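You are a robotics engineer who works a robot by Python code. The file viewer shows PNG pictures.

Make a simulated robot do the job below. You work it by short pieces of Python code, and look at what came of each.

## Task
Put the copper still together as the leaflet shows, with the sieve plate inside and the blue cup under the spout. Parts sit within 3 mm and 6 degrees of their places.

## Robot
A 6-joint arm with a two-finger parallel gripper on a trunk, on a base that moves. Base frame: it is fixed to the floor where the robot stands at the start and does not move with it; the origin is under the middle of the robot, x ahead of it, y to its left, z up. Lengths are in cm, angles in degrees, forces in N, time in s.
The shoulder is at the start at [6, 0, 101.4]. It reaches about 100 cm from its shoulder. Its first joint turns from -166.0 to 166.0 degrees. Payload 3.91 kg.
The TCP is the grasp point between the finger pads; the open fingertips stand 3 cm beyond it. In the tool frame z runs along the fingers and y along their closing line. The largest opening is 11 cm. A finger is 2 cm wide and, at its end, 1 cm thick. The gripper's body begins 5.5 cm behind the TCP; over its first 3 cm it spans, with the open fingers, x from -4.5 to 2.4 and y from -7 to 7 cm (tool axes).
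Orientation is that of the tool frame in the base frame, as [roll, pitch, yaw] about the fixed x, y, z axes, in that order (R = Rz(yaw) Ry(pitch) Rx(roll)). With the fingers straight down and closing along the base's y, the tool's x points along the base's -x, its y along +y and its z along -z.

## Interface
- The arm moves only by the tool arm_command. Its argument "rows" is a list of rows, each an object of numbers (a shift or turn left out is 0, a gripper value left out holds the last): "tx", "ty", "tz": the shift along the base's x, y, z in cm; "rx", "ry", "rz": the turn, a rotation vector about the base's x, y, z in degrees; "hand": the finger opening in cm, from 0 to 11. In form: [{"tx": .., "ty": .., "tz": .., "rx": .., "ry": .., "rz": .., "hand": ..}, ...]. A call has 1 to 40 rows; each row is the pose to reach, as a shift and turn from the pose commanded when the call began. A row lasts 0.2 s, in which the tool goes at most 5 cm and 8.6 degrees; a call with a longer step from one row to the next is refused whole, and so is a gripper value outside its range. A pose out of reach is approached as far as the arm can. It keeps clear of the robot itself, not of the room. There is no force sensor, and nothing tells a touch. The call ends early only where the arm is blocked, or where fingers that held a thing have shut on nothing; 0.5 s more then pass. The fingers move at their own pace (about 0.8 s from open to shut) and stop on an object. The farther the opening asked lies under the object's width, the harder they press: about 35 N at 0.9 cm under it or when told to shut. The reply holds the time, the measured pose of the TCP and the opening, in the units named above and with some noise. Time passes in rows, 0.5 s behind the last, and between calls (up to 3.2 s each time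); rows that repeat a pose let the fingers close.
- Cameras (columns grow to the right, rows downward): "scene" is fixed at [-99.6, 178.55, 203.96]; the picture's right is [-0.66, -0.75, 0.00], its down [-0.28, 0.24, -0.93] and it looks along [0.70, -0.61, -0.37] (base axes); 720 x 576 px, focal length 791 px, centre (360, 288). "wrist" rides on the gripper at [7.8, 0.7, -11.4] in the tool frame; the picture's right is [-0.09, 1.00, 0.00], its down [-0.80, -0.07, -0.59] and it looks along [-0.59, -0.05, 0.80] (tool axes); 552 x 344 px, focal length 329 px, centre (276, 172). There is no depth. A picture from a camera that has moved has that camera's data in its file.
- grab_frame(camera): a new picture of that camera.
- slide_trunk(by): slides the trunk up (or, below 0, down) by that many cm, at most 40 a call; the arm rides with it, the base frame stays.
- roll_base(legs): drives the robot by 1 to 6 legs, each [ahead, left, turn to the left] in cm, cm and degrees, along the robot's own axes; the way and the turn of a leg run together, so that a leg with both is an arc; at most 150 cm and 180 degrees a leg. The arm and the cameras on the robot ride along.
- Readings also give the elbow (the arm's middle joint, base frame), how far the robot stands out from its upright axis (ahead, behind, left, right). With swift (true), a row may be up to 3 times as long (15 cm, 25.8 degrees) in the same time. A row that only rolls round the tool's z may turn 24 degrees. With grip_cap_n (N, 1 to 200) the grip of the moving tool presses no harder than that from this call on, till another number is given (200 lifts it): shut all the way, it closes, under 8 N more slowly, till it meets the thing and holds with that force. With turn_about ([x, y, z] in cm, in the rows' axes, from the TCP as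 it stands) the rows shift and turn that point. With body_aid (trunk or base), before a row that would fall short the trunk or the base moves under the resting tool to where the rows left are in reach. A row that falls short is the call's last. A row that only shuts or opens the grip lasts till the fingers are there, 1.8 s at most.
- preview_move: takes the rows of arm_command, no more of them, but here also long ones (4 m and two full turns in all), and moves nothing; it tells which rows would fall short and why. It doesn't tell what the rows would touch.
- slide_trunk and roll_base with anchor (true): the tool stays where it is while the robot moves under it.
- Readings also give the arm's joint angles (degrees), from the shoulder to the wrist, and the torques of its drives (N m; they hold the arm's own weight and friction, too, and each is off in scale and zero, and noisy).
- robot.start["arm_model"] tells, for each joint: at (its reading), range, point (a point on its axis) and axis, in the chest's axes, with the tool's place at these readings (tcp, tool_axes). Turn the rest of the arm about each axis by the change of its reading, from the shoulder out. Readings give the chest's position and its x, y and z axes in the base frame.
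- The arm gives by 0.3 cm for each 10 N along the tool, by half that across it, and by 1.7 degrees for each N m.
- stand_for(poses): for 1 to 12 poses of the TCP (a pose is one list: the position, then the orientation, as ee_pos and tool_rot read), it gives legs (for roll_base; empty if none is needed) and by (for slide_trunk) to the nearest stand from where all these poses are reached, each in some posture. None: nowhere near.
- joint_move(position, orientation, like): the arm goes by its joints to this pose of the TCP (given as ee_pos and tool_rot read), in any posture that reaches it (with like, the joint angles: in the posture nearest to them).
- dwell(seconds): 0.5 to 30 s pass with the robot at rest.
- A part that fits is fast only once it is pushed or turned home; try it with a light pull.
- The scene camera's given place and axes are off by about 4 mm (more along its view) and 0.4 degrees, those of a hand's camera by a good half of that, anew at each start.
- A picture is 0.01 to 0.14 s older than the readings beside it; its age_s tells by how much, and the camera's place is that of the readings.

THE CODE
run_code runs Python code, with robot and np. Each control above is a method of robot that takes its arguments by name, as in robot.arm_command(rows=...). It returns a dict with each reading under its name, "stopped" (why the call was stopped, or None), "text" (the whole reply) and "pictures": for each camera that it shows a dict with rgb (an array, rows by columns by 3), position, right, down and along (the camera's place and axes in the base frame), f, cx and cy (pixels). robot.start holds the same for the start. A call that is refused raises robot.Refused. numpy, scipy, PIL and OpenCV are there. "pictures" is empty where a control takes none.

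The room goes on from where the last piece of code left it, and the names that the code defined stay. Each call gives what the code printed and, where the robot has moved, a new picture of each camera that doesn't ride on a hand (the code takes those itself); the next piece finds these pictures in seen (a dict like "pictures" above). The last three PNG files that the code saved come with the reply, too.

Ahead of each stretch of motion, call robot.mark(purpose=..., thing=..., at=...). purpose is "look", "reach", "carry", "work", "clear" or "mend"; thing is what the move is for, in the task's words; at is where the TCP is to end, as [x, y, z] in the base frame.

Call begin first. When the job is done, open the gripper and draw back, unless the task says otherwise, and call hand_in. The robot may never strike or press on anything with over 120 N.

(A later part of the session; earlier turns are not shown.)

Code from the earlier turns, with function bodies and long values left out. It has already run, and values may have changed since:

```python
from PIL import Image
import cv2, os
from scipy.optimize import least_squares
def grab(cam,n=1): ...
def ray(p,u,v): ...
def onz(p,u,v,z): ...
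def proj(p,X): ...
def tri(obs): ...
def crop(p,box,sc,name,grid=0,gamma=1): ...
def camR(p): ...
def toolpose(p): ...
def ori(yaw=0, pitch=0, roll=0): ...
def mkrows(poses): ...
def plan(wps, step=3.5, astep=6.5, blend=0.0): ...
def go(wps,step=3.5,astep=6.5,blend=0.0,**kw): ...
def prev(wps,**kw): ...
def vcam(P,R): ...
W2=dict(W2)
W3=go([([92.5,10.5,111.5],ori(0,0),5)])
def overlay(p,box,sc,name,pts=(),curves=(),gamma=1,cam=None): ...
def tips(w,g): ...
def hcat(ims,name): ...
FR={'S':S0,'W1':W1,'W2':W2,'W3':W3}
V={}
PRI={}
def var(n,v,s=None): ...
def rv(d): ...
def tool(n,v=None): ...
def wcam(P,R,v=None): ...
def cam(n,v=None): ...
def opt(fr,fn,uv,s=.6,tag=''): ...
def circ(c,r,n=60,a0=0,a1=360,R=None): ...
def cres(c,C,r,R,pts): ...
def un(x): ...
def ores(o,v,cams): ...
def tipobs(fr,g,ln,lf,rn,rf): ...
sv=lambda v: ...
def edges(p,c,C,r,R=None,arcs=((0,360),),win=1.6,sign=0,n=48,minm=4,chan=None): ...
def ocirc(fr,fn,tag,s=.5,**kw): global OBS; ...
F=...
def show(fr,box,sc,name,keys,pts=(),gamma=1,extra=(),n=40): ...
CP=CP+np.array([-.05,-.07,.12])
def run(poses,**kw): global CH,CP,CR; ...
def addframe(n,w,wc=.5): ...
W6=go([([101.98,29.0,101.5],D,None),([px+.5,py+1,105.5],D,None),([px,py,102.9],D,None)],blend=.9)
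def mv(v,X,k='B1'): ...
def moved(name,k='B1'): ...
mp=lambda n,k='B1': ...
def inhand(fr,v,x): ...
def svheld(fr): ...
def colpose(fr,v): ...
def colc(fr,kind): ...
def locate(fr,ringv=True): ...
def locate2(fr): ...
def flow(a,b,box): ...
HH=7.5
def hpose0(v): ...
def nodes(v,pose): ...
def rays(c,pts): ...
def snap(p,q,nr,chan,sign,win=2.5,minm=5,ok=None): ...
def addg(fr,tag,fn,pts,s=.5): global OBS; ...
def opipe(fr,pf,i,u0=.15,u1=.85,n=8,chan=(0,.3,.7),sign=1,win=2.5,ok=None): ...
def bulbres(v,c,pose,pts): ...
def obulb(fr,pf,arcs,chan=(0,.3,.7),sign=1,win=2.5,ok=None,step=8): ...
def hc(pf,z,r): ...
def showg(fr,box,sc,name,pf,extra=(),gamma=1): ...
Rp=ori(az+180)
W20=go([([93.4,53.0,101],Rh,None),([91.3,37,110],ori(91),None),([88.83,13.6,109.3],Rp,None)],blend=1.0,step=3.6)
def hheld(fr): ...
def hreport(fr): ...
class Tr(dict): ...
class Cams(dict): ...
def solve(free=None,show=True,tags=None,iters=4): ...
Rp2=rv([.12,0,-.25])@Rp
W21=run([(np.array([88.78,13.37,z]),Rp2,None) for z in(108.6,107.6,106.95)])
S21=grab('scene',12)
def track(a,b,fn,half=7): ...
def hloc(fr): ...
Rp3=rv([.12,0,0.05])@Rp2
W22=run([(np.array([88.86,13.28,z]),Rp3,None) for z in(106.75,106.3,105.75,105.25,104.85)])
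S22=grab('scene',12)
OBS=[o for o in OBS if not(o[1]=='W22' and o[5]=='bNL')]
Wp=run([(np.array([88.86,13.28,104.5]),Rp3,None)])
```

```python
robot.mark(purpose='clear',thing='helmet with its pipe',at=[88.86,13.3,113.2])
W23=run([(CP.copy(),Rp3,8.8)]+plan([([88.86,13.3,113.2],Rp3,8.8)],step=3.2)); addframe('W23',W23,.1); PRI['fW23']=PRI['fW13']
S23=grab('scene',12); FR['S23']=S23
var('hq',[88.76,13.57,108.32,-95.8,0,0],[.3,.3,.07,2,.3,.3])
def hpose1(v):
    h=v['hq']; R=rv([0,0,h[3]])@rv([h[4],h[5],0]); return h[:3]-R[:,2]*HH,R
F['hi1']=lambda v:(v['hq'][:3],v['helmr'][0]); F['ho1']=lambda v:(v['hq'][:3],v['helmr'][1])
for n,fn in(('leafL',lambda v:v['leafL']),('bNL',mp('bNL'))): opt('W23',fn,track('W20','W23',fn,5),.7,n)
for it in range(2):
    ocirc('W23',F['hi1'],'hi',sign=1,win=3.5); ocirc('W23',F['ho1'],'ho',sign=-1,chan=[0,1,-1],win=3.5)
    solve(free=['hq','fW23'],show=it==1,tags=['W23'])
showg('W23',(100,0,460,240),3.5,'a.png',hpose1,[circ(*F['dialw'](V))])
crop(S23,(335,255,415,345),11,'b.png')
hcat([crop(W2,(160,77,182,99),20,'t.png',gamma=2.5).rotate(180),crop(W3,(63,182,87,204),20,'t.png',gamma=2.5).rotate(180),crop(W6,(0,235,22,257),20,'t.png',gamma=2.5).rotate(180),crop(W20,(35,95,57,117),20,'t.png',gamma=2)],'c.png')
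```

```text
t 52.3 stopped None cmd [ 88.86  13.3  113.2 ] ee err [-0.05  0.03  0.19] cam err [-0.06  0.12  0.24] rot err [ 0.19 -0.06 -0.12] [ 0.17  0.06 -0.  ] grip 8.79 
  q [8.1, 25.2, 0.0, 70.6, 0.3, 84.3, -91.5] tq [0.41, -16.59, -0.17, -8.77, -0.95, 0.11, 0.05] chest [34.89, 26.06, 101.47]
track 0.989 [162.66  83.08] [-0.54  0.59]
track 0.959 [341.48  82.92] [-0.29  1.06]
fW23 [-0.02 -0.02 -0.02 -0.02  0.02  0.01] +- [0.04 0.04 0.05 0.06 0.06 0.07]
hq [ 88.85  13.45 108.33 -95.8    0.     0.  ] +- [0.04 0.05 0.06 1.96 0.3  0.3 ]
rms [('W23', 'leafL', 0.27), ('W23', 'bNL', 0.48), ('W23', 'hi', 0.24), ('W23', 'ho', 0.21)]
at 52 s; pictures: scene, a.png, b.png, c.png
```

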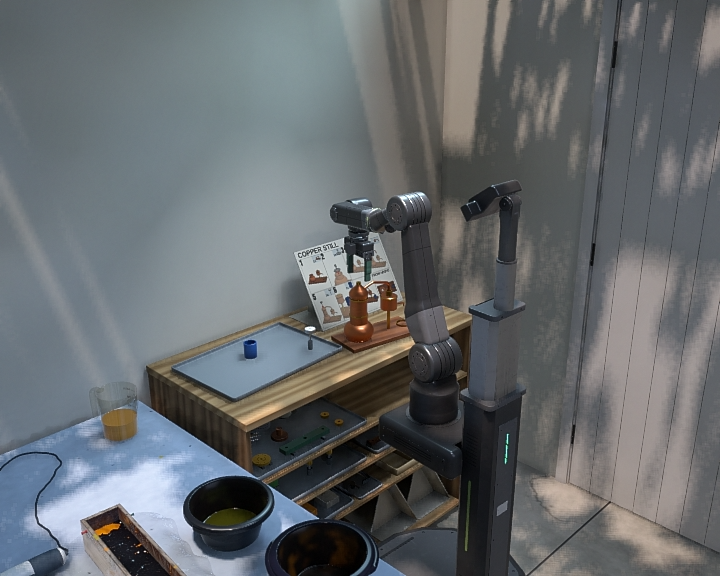

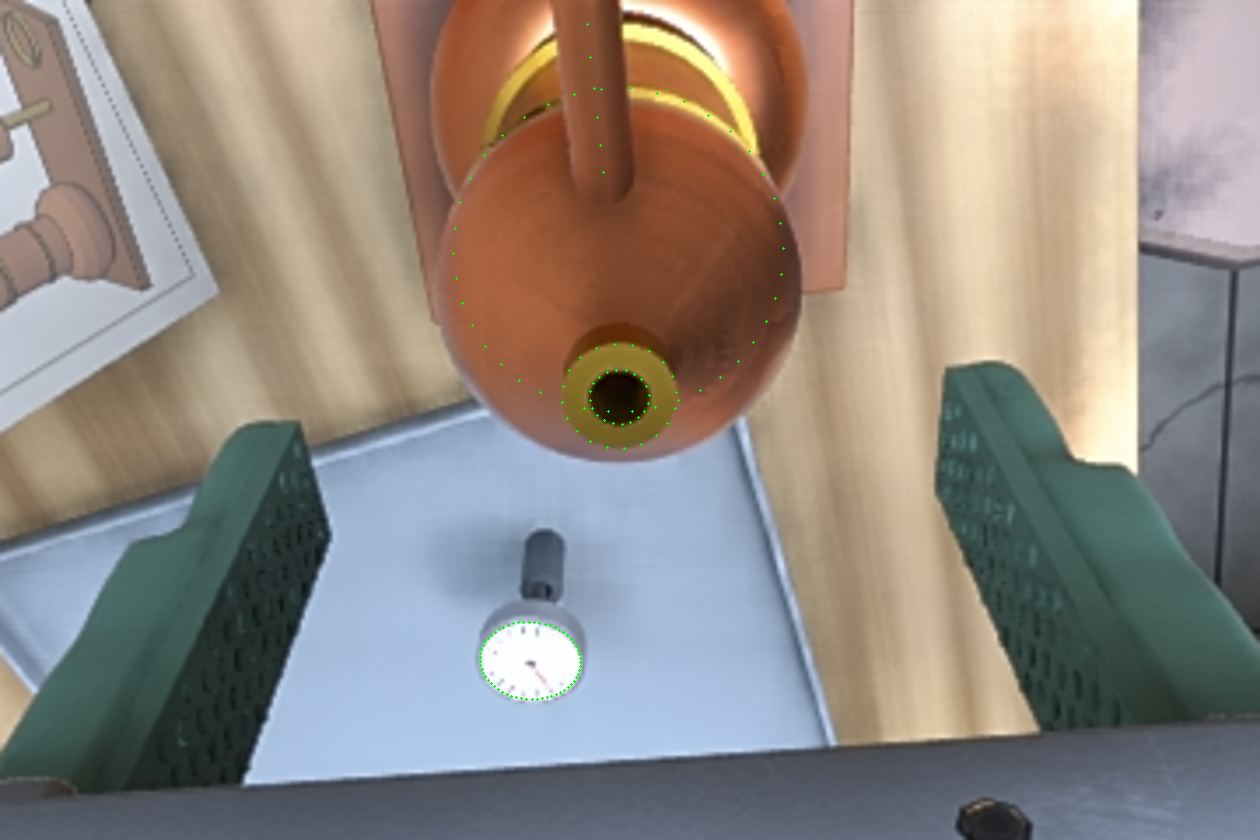

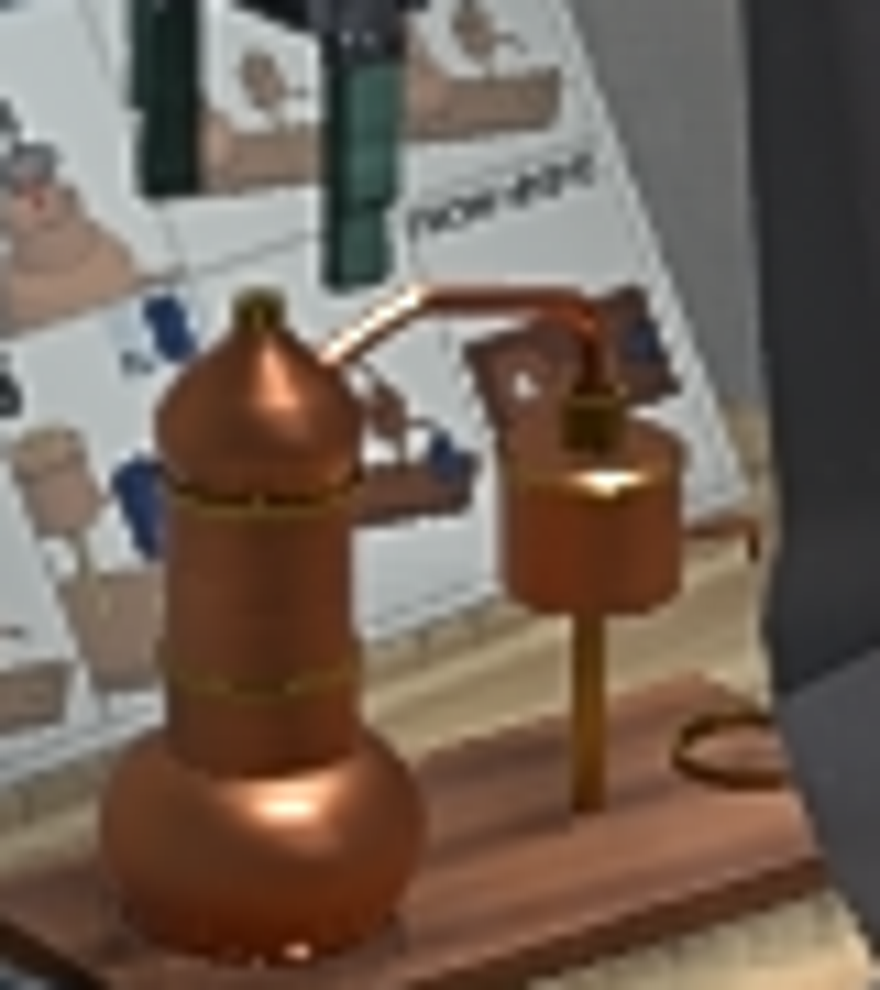

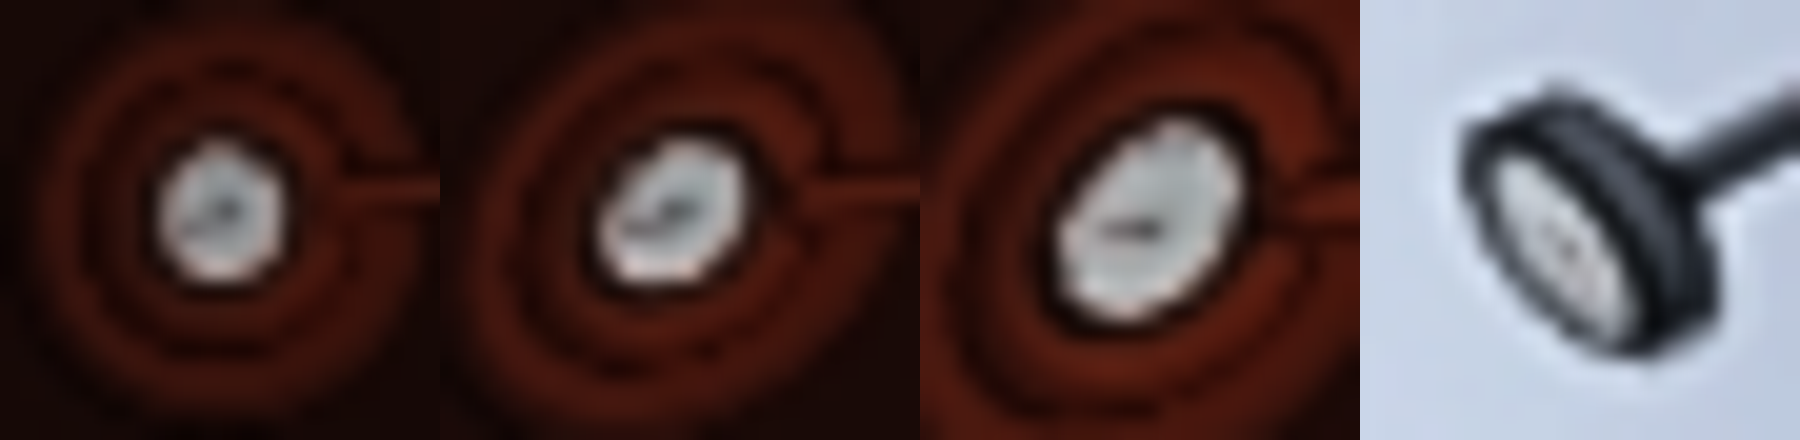

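```python
c=cam('W3'); dz=V['dial'][2]
A=[np.degrees(np.arctan2(*(onz(c,400+x/9,15+y/9,dz)-V['dial'])[[1,0]])) for x,y in[(1075,272),(800,322),(1050,328)]]; print(A)
ims=[]
for fr in('W15','W6','W10','W23'):
    q=proj(cam(fr),V['dial']-[0,0,2.8]); x0,y0=int(min(q[0]-48,456)),int(max(q[1]-48,0)); print(fr,x0,y0)
    ims.append(overlay(FR[fr],(x0,y0,x0+96,y0+96),8,'t.png',[V['dial']-[0,0,k] for k in(0,1,2,3,4,5,6,7.6)],(),1,cam(fr)))
hcat(ims[:2],'a.png'); hcat(ims[2:],'b.png')
overlay(S23,(295,320,325,355),24,'c.png',[V['dial']-[0,0,k] for k in(0,1,2,3,4,5,6,7.6)],(),1,cam('S'));
```

```text
[np.float64(124.82417387656605), np.float64(-114.10142881939124), np.float64(105.02523148743553)]
W15 451 94
W6 456 28
W10 52 61
W23 204 127
at 52 s; pictures: a.png, b.png, c.png
```

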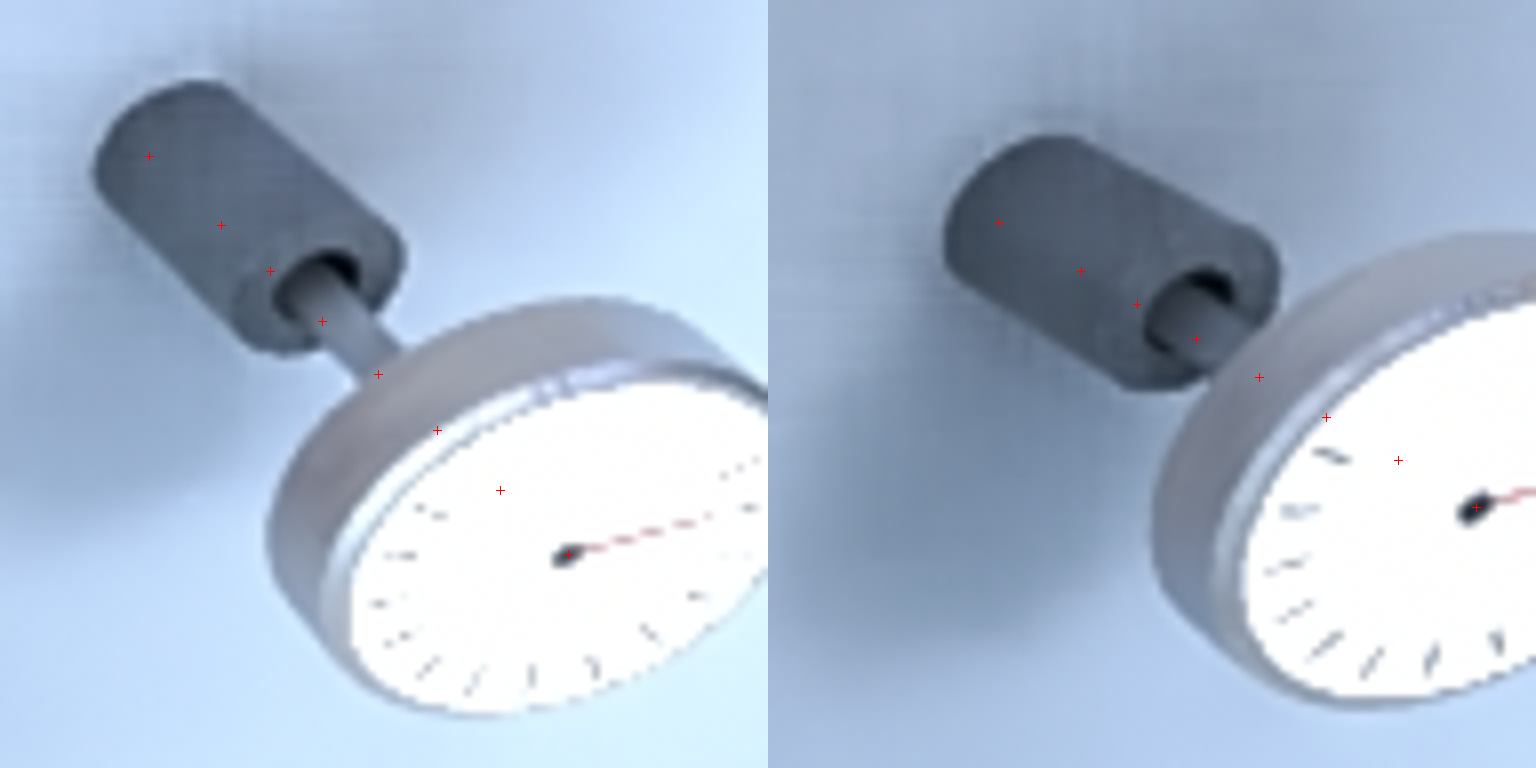

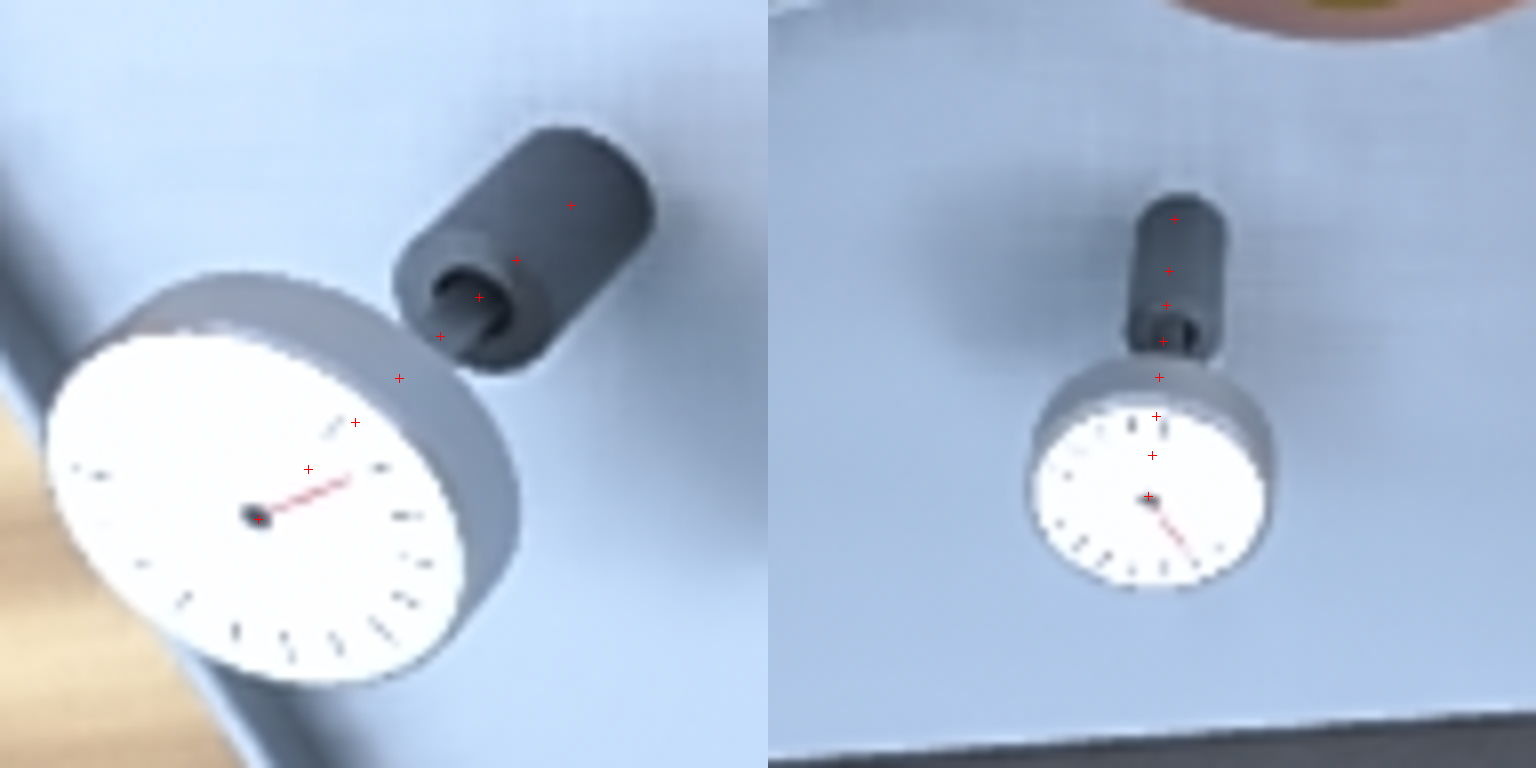

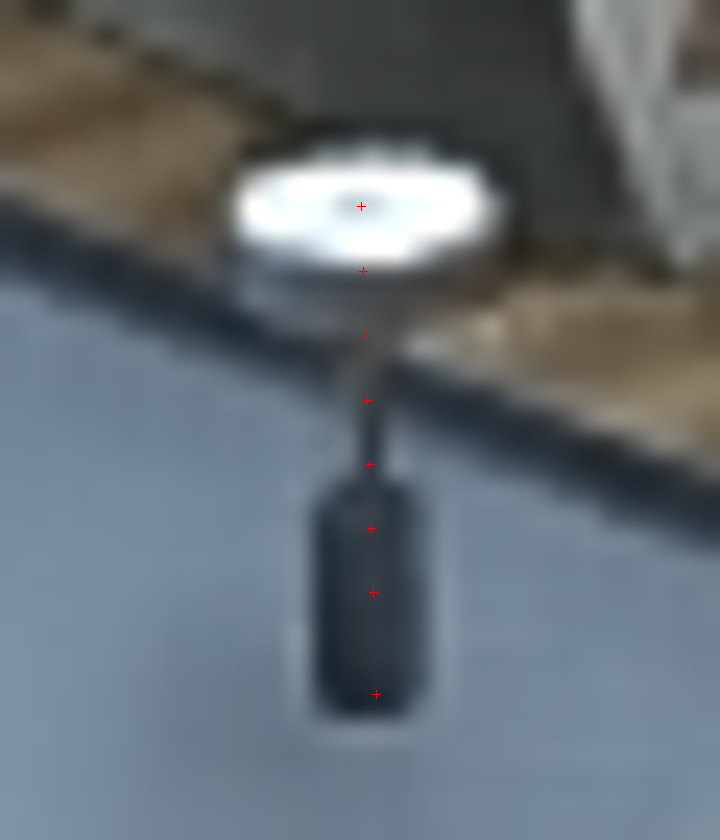

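```python
print('holder top',tri([(cam('W15'),451+317/8,94+286/8),(cam('W6'),456+(1190-768)/8,28+311/8),(cam('W10'),52+472/8,61+302/8),(cam('W23'),204+(1175-768)/8,127+335/8)]))
robot.mark(purpose='reach',thing='thermometer',at=[95.0,29.85,95.5])
Rt=ori(96)
W24=go([([94.6,29.0,107.5],Rt,6),([95.0,29.75,98.6],Rt,6)],blend=.8,step=3.5); addframe('W24',W24,.1); PRI['fW24']=PRI['fW13']
for it in range(2):
    ocirc('W24',F['dialw'],'dialw',sign=-1,win=3.5)
    solve(free=['fW24'],show=it==1,tags=['W24'])
print(tool('W24')[0]-CP)
show('W24',(180,20,380,200),5,'a.png',['dialw'],[V['dial']-[0,0,k] for k in(0,4.7,7.6)])
```

```text
holder top (array([95.01, 30.04, 89.39]), [array([ 0.5, -0.1]), array([ 0.3, -0.3]), array([0. , 0.4]), array([-0.1, -0.3])])
t 55.3 stopped None cmd [95.   29.75 98.6 ] ee err [-0.05  0.12 -0.12] cam err [-0.08  0.04 -0.04] rot err [-0.23  0.12 -0.13] [-0.2  -0.02  0.  ] grip 5.95 
  q [-10.1, 38.5, 0.0, 75.3, -0.2, 66.3, -85.0] tq [0.78, -19.64, -0.21, -7.0, -0.87, 0.09, 0.07] chest [34.92, 26.12, 101.47]
fW24 [ 0.04 -0.09  0.01 -0.01 -0.01 -0.  ] +- [0.01 0.02 0.04 0.07 0.07 0.07]
rms [('W24', 'dialw', 0.42)]
[-0.02 -0.02 -0.06]
at 55 s; pictures: scene, a.png
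```

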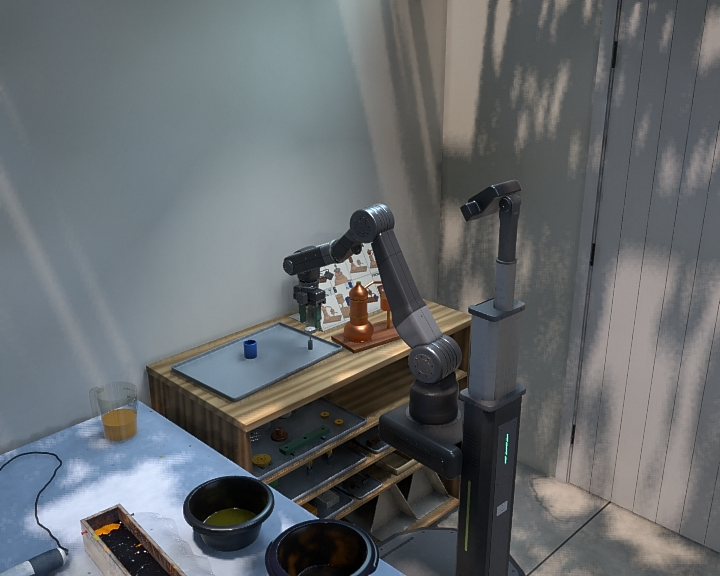

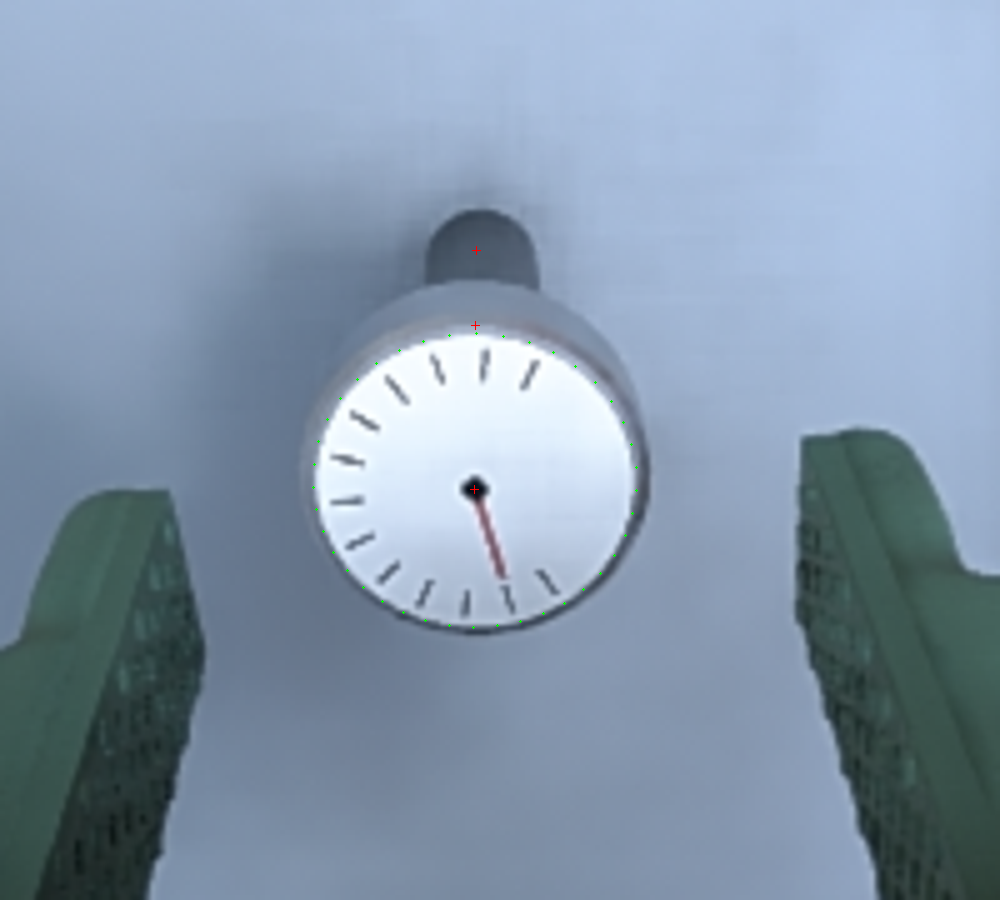

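```python
ps=plan([([95.08,29.89,95.4],Rt,5.5)],step=2.5)
ps.append((ps[-1][0],Rt,0))
W25=run(ps,grip_cap_n=18); addframe('W25',W25,.1); PRI['fW25']=PRI['fW13']
show('W25',(180,20,380,200),4,'a.png',['dialw'],[V['dial']-[0,0,k] for k in(0,4.7,7.6)])
if 3.4<W25['grip']<4.2 and not W25['r']['stopped']:
    robot.mark(purpose='carry',thing='thermometer',at=[88.85,13.45,111.1])
    ps=[(np.array([95.08,29.89,z]),Rt,None) for z in(96.4,98.2)]
    sCP=CP.copy(); CP=ps[-1][0].copy()
    ps+=plan([([95.08,29.89,104],Rt,None),([92.2,22.3,118.5],ori(90),None),([88.86,13.35,118.7],Rp3,None)],blend=.9,step=3.8); CP=sCP
    W26=run(ps); addframe('W26',W26,.1); PRI['fW26']=PRI['fW13']
    S26=grab('scene',12); FR['S26']=S26
    show('W26',(200,30,360,180),7,'b.png',['hi1','ho1'])
    crop(S26,(335,235,385,300),16,'c.png')
```

```text
t 57.6 stopped None cmd [95.08 29.89 95.4 ] ee err [-0.07  0.06  0.  ] cam err [0.08 0.08 0.01] rot err [-0.12 -0.   -0.07] [-0.1  -0.01 -0.  ] grip 3.7 
  q [-10.2, 41.0, 0.0, 76.8, -0.1, 62.2, -85.1] tq [0.92, -19.17, -0.45, -5.83, -0.71, 0.25, 0.05] chest [34.92, 26.12, 101.47]
t 61.2 stopped None cmd [ 88.86  13.35 118.7 ] ee err [-0.34  0.29 -0.27] cam err [-0.17  0.11 -0.13] rot err [-0.19  0.4   0.02] [-0.09  0.49  0.1 ] grip 3.7 
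  q [7.9, 24.1, 0.0, 63.9, 0.0, 92.4, -91.2] tq [0.78, -16.37, -0.22, -8.87, -1.13, 0.11, 0.06] chest [34.89, 26.07, 101.47]
at 61 s; pictures: scene, a.png, b.png, c.png
```

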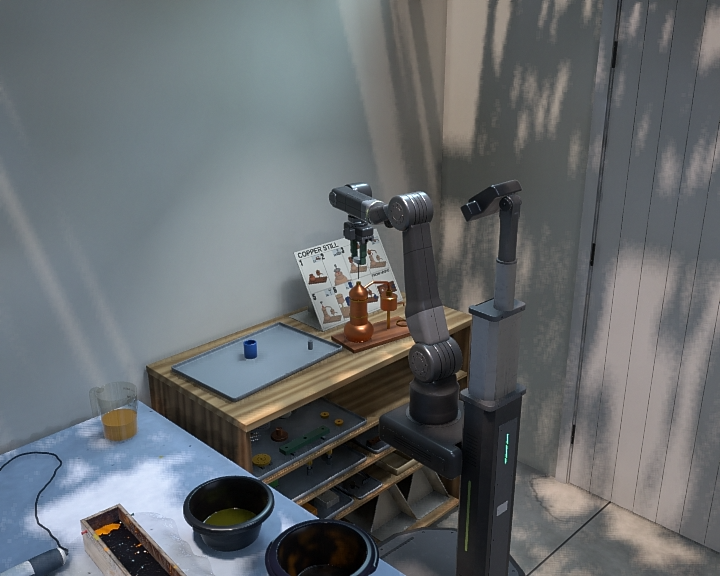

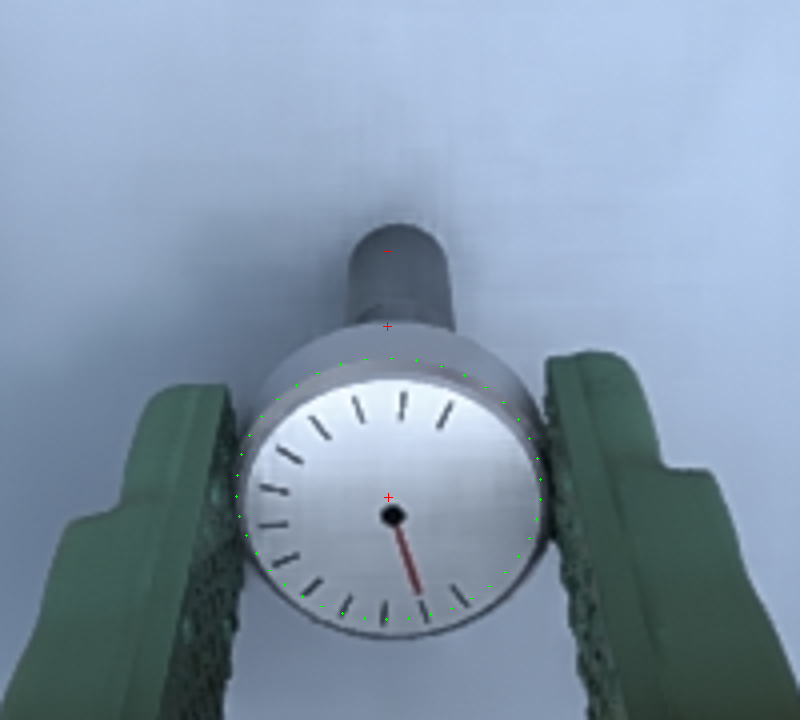

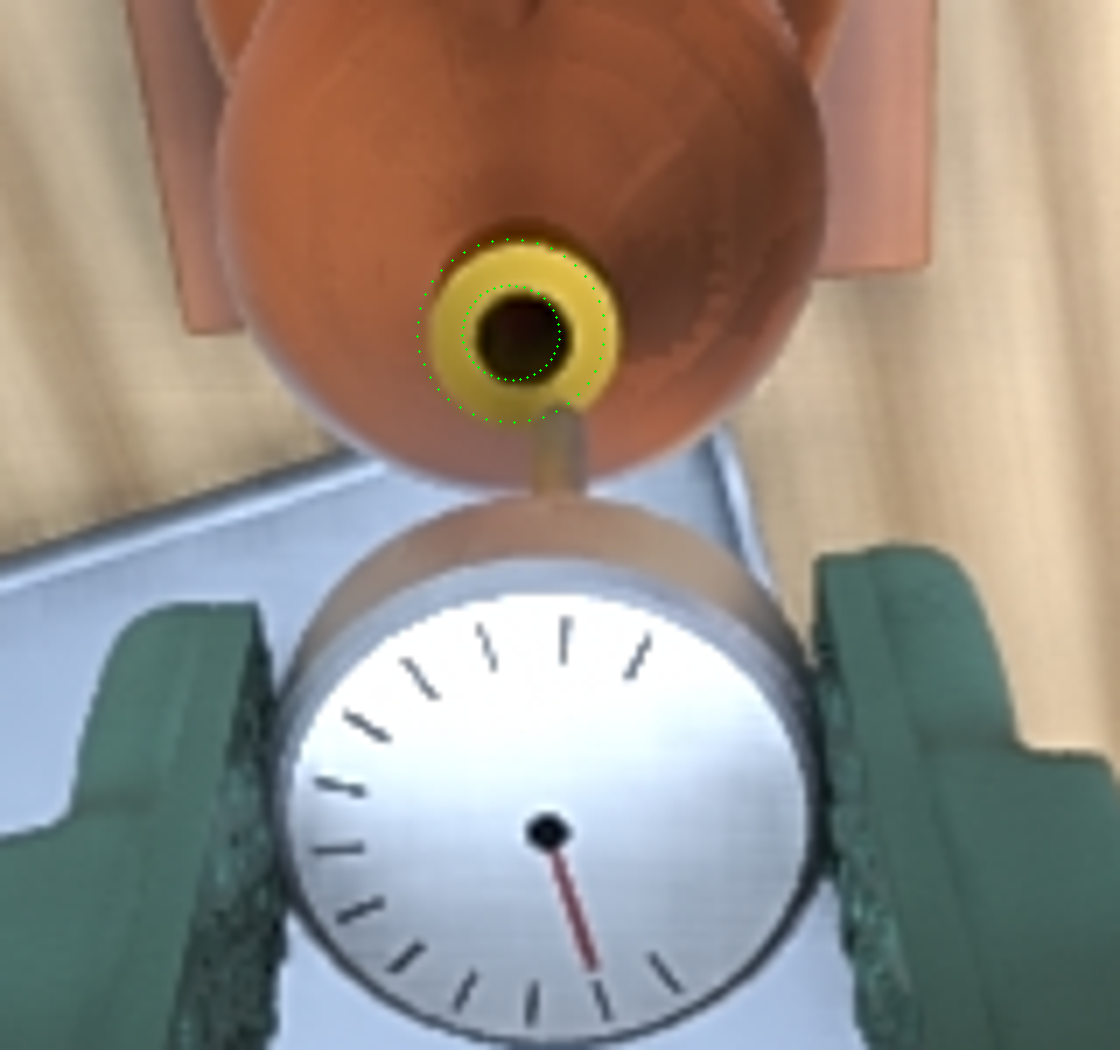

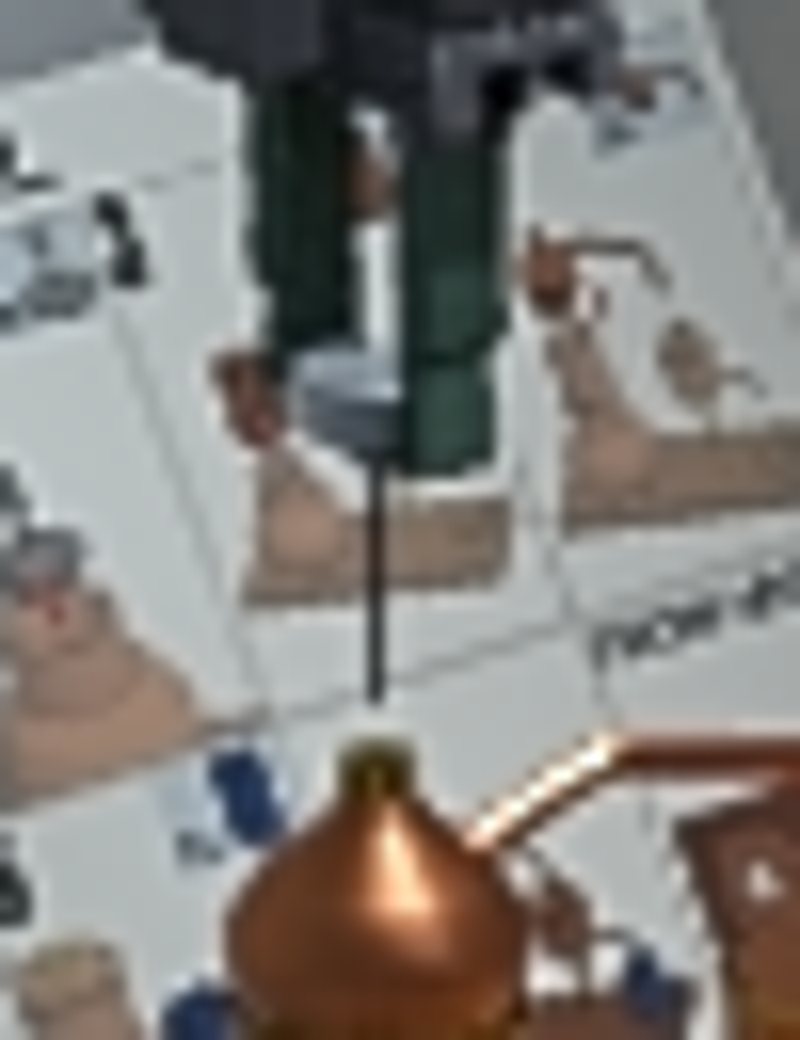

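```python
opt('W26',mp('bNL'),(200+931/7,30+266/7),.7,'bNL'); opt('W26',mp('bFL'),(200+186/7,30+335/7),.7,'bFL'); opt('W26','leafL',track('W23','W26',lambda v:v['leafL'],5),.7)
for it in range(2):
    ocirc('W26',F['hi1'],'hi',sign=1,win=3.5); ocirc('W26',F['ho1'],'ho',sign=-1,chan=[0,1,-1],win=3.5)
    solve(free=['hq','fW23','fW26'],show=it==1,tags=['W26'])
print('tool-cmd',tool('W26')[0]-CP)
g=S26['rgb'].astype(float).mean(2)
def cen(g,v0,v1,u0,u1):
    r=g[v0:v1,u0:u1].mean(0); bg=np.linspace(r[0],r[-1],len(r)); w=np.clip(bg-r,0,None); return (np.arange(u0,u1)+.5)@w/w.sum()
print('stem u',cen(g,274,278,354,363),cen(g,267,270,354,363),'socket u',cen(g,282,284,354,363),'pred hole',proj(cam('S'),V['hq'][:3]),proj(cam('S'),V['hq'][:3]-[0,0,.4]))
print(g[275:286,355:362].round())
T,e=tri([(cam('W26'),279.9,91.1),(cam('S'),358.5,278.9)]); print('tip',T,e,T-V['hq'][:3])
Dl,e=tri([(cam('W26'),278.1,148.9),(cam('S'),358.5,258.3)]); print('dial',Dl,e,Dl-V['hq'][:3])
for z in(109.3,109.5,109.7): print(onz(cam('W26'),279.9,91.1,z)-V['hq'][:3],proj(cam('S'),onz(cam('W26'),279.9,91.1,z)))
for z in(116.9,117.05,117.2): print(onz(cam('W26'),278.1,148.9,z)-V['hq'][:3],proj(cam('S'),onz(cam('W26'),278.1,148.9,z)))
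```

```text
track 0.983 [171.47  69.13] [0.98 0.48]
fW23 [-0.06 -0.01 -0.01 -0.03  0.01 -0.  ] +- [0.03 0.03 0.04 0.06 0.06 0.07]
hq [ 88.81  13.46 108.33 -95.8    0.     0.  ] +- [0.03 0.04 0.06 1.96 0.3  0.3 ]
fW26 [ 0.06 -0.04 -0.01 -0.03 -0.02 -0.01] +- [0.03 0.03 0.05 0.06 0.06 0.07]
rms [('W26', 'bNL', 0.13), ('W26', 'bFL', 0.34), ('W26', 'leafL', 0.23), ('W26', 'hi', 0.23), ('W26', 'ho', 0.58)]
tool-cmd [-0.17  0.14 -0.19]
stem u 358.5782912234042 358.33767155702793 socket u 358.5593306288032 pred hole [358.65 282.04] [358.66 283.14]
[[186. 190. 186.  61. 185. 190. 185.]
 [186. 192. 186.  64. 186. 186. 166.]
 [188. 193. 185.  57. 155. 161. 163.]
 [172. 162. 166.  73. 196. 190. 185.]
 [164. 181. 197. 177. 195. 186. 185.]
 [192. 195. 199. 202. 200. 191. 188.]
 [196. 163. 121. 102. 114. 139. 193.]
 [202.  99.  62.  45.  50.  84. 183.]
 [210.  79.  30.  64.  28.  71. 188.]
 [197.  76.  32.  64.  38.  70. 170.]
 [129.  57.  45.  73. 118.  64.  69.]]
tip [ 88.52  13.84 109.65] [array([ 0.4, -0.7]), array([-0.1, -0. ])] [-0.29  0.38  1.33]
dial [ 88.69  13.63 116.92] [array([ 0.5, -0.7]), array([-0.1, -0.1])] [-0.12  0.17  8.59]
[-0.23  0.56  0.97] [357.85 279.92]
[-0.24  0.48  1.17] [358.05 279.32]
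[-0.25  0.39  1.37] [358.25 278.72]
[-0.09  0.21  8.57] [358.23 258.31]
[-0.1   0.12  8.72] [358.47 257.84]
[-0.12  0.03  8.87] [358.71 257.36]
at 61 s; pictures: none, as the robot has not moved
```

```python
Rt2=rv([-1.3,-1.2,0])@Rp3
W27=run([(np.array([88.91,13.28,118.3]),rv([-.7,-.6,0])@Rp3,None),(np.array([88.94,13.22,117.85]),Rt2,None)]); addframe('W27',W27,.1); PRI['fW27']=PRI['fW13']
S27=grab('scene',12); FR['S27']=S27
for n,fn in(('leafL',lambda v:v['leafL']),('bNL',mp('bNL'))): opt('W27',fn,track('W26','W27',fn,5),.7,n)
for it in range(2):
    ocirc('W27',F['hi1'],'hi',sign=1,win=3.5,arcs=[(150,390)]); ocirc('W27',F['ho1'],'ho',sign=-1,chan=[0,1,-1],win=3.5,arcs=[(130,410)])
    solve(free=['fW27'],show=it==1,tags=['W27'])
print('tool-cmd',tool('W27')[0]-CP)
g=S27['rgb'].astype(float).mean(2); print('stem u',cen(g,274,278,354,363),cen(g,279,281,354,363),'socket u',cen(g,282,284,354,363))
P6,R6=tool('W26'); P7,R7=tool('W27')
for X in(V['hq'][:3]+[-.27,.33,1.45],V['hq'][:3]+[-.11,.15,8.63]): print(P7+R7@R6.T@(X-P6)-V['hq'][:3])
show('W27',(245,60,315,120),14,'b.png',['hi1','ho1'],[V['hq'][:3],V['hq'][:3]+[0,0,.6]])
```

```text
t 62.1 stopped None cmd [ 88.94  13.22 117.85] ee err [-0.01  0.2  -0.27] cam err [-0.1   0.23 -0.21] rot err [-0.34  0.   -0.07] [-0.25  0.23 -0.  ] grip 3.7 
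  q [7.5, 23.6, 0.0, 66.1, -1.2, 89.0, -90.9] tq [0.7, -15.92, -0.1, -8.58, -1.12, 0.0, 0.08] chest [34.89, 26.06, 101.47]
track 0.98 [178.82  74.9 ] [-0.83 -0.53]
track 0.98 [341.29  75.57] [-1.18 -0.27]
fW27 [-0.06 -0.01 -0.01  0.03  0.03  0.01] +- [0.01 0.02 0.05 0.06 0.06 0.07]
rms [('W27', 'leafL', 0.47), ('W27', 'bNL', 0.49), ('W27', 'hi', 0.25), ('W27', 'ho', 0.2)]
tool-cmd [-0.11  0.19 -0.23]
stem u 358.574849296718 358.49999999999994 socket u 358.5466196782452
[0.09 0.04 0.56]
[0.07 0.03 7.75]
at 62 s; pictures: scene, b.png
```

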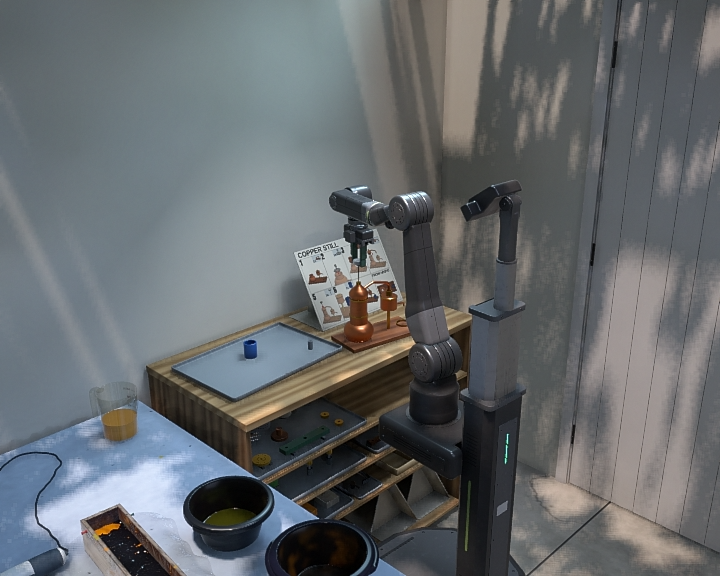

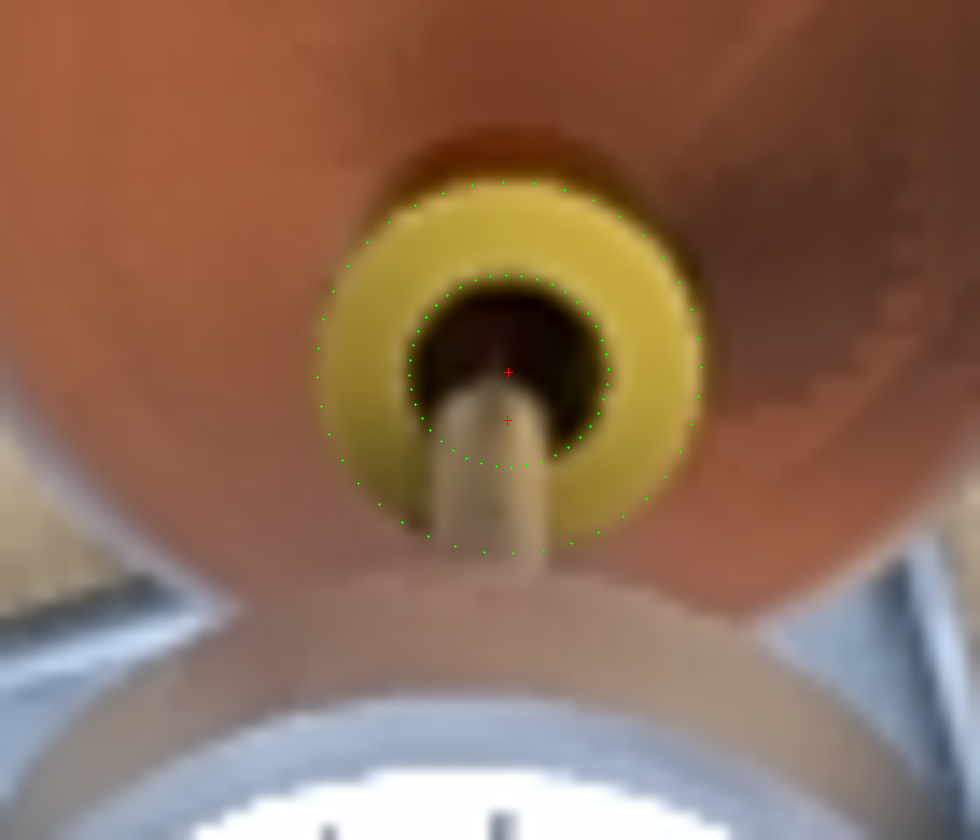

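```python
W28=run([(np.array([88.86,13.19,z]),Rt2,None) for z in(117.6,117.15,116.4,115.3,114.1,112.9,112.0,111.5,111.2)]); addframe('W28',W28,0); PRI['fW28']=PRI['fW13']
S28=grab('scene',12); FR['S28']=S28
for n,fn in(('leafL',lambda v:v['leafL']),('bNL',mp('bNL'))): opt('W28',fn,track('W23','W28',fn,5),.7,n)
solve(free=['fW28'],tags=['W28'])
P7,R7=tool('W28')
for X in(V['hq'][:3]+[-.27,.33,1.45],V['hq'][:3]+[-.11,.15,8.63]): print(P7+R7@R6.T@(X-P6)-V['hq'][:3])
print('inhand',flow(W27,W28,(255,120,305,175)))
showg('W28',(100,0,460,240),3.5,'a.png',hpose1)
crop(S28,(335,255,415,345),11,'b.png')
```

```text
t 64.0 stopped None cmd [ 88.86  13.19 111.2 ] ee err [-0.12 -0.04  0.42] cam err [-0.17  0.1   0.47] rot err [-0.31 -0.35 -0.11] [-0.32 -0.47  0.01] grip 3.68 
  q [7.7, 25.1, 0.0, 73.7, -1.2, 79.5, -90.9] tq [1.61, -8.85, 0.14, -2.17, -0.4, 0.37, 0.04] chest [34.69, 26.04, 101.32]
track 0.985 [167.25  92.72] [-0.53 -0.98]
track 0.992 [349.64  94.2 ] [-0.95 -1.45]
fW28 [-0.02  0.04  0.02  0.04  0.02  0.01] +- [0.04 0.04 0.05 0.07 0.06 0.07]
rms [('W28', 'leafL', 0.33), ('W28', 'bNL', 0.77)]
[ 0.03 -0.11 -5.4 ]
[-0.05 -0.11  1.79]
inhand [-0.01  0.17]
at 64 s; pictures: scene, a.png, b.png
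```

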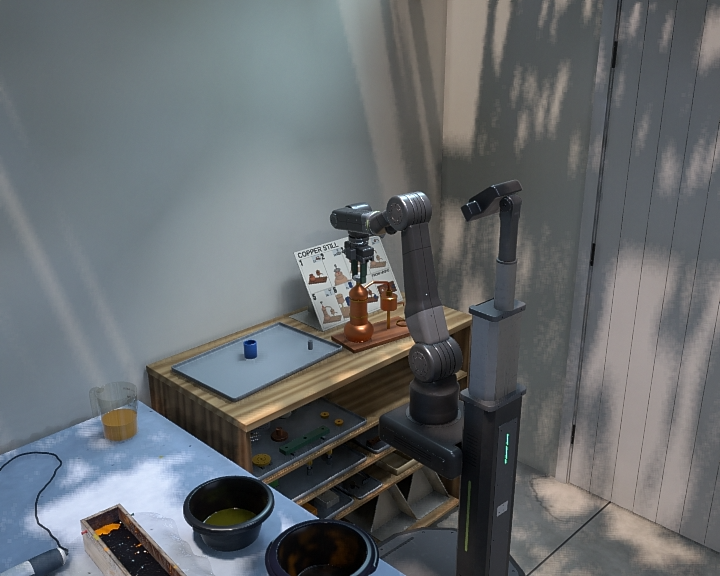

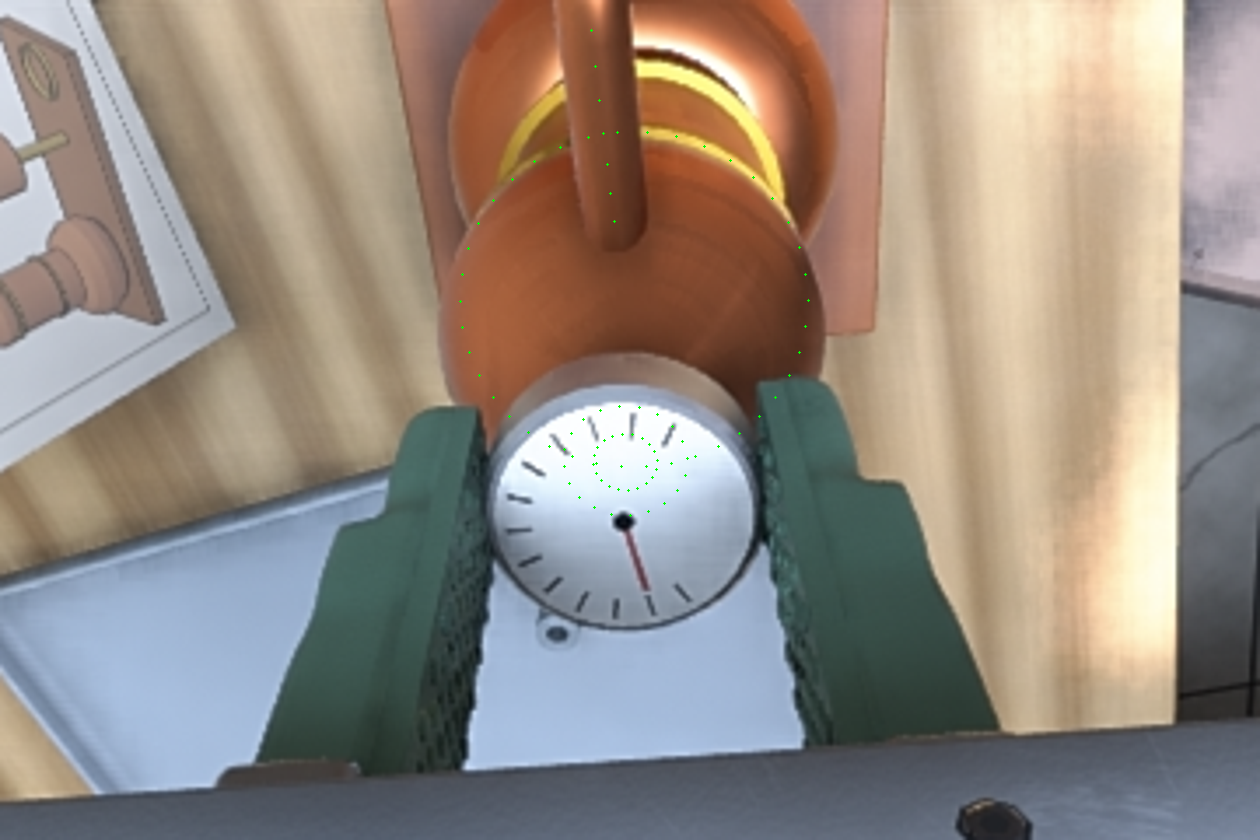

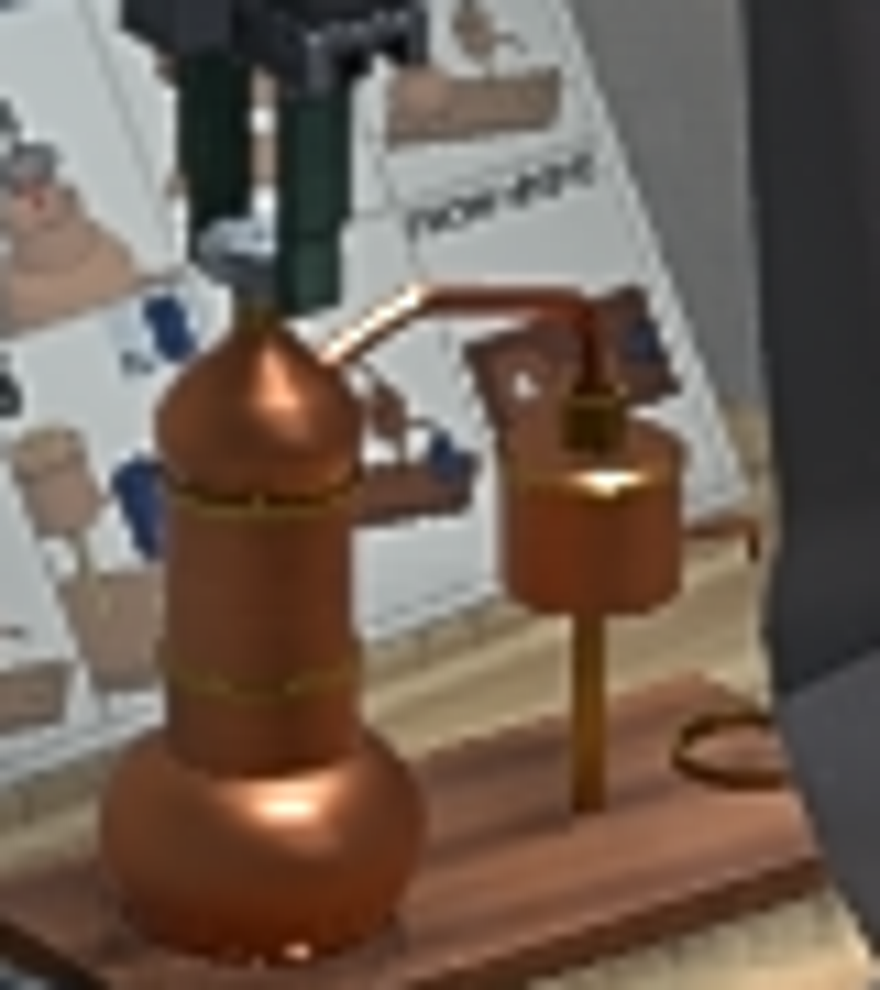

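```python
L0=V['leafL']; ex=V['leafR']-L0; Wd=np.linalg.norm(ex); ex=ex/Wd; back=np.cross([0,0,1],ex)
def lres(x):
    up=back*np.cos(x[0])+np.array([0,0,np.sin(x[0])])
    return np.r_[proj(cam('S'),L0+up*x[1])-[293.3,251.9],proj(cam('S'),L0+ex*Wd+up*x[1])-[376.1,228.3]]
s=least_squares(lres,[1,30]); print(np.degrees(s.x[0]),s.x[1],Wd,s.fun); up=back*np.cos(s.x[0])+np.array([0,0,np.sin(s.x[0])])
def rect(fr,a0,a1,b0,b1,sc):
    a,b=np.meshgrid(np.arange(a0,a1,1/sc),np.arange(b1,b0,-1/sc)); q=proj(cam(fr),L0+a[...,None]*ex+b[...,None]*up)-.5
    return Image.fromarray(cv2.remap(FR[fr]['rgb'],q[...,0].astype(np.float32),q[...,1].astype(np.float32),cv2.INTER_CUBIC))
hcat([rect(f,21,31,2.5,12.5,80) for f in('W2','W3')],'a.png')
hcat([rect(f,1,7,1,12.5,80) for f in('W2','W20','W27')],'b.png')
hcat([rect(f,6.5,11.5,10,15,100) for f in('W2','W26','W27')],'c.png')
```

```text
59.58569861564555 30.329228599508042 42.1384467774943 [-0.03  0.28  0.02 -0.3 ]
at 64 s; pictures: a.png, b.png, c.png
```

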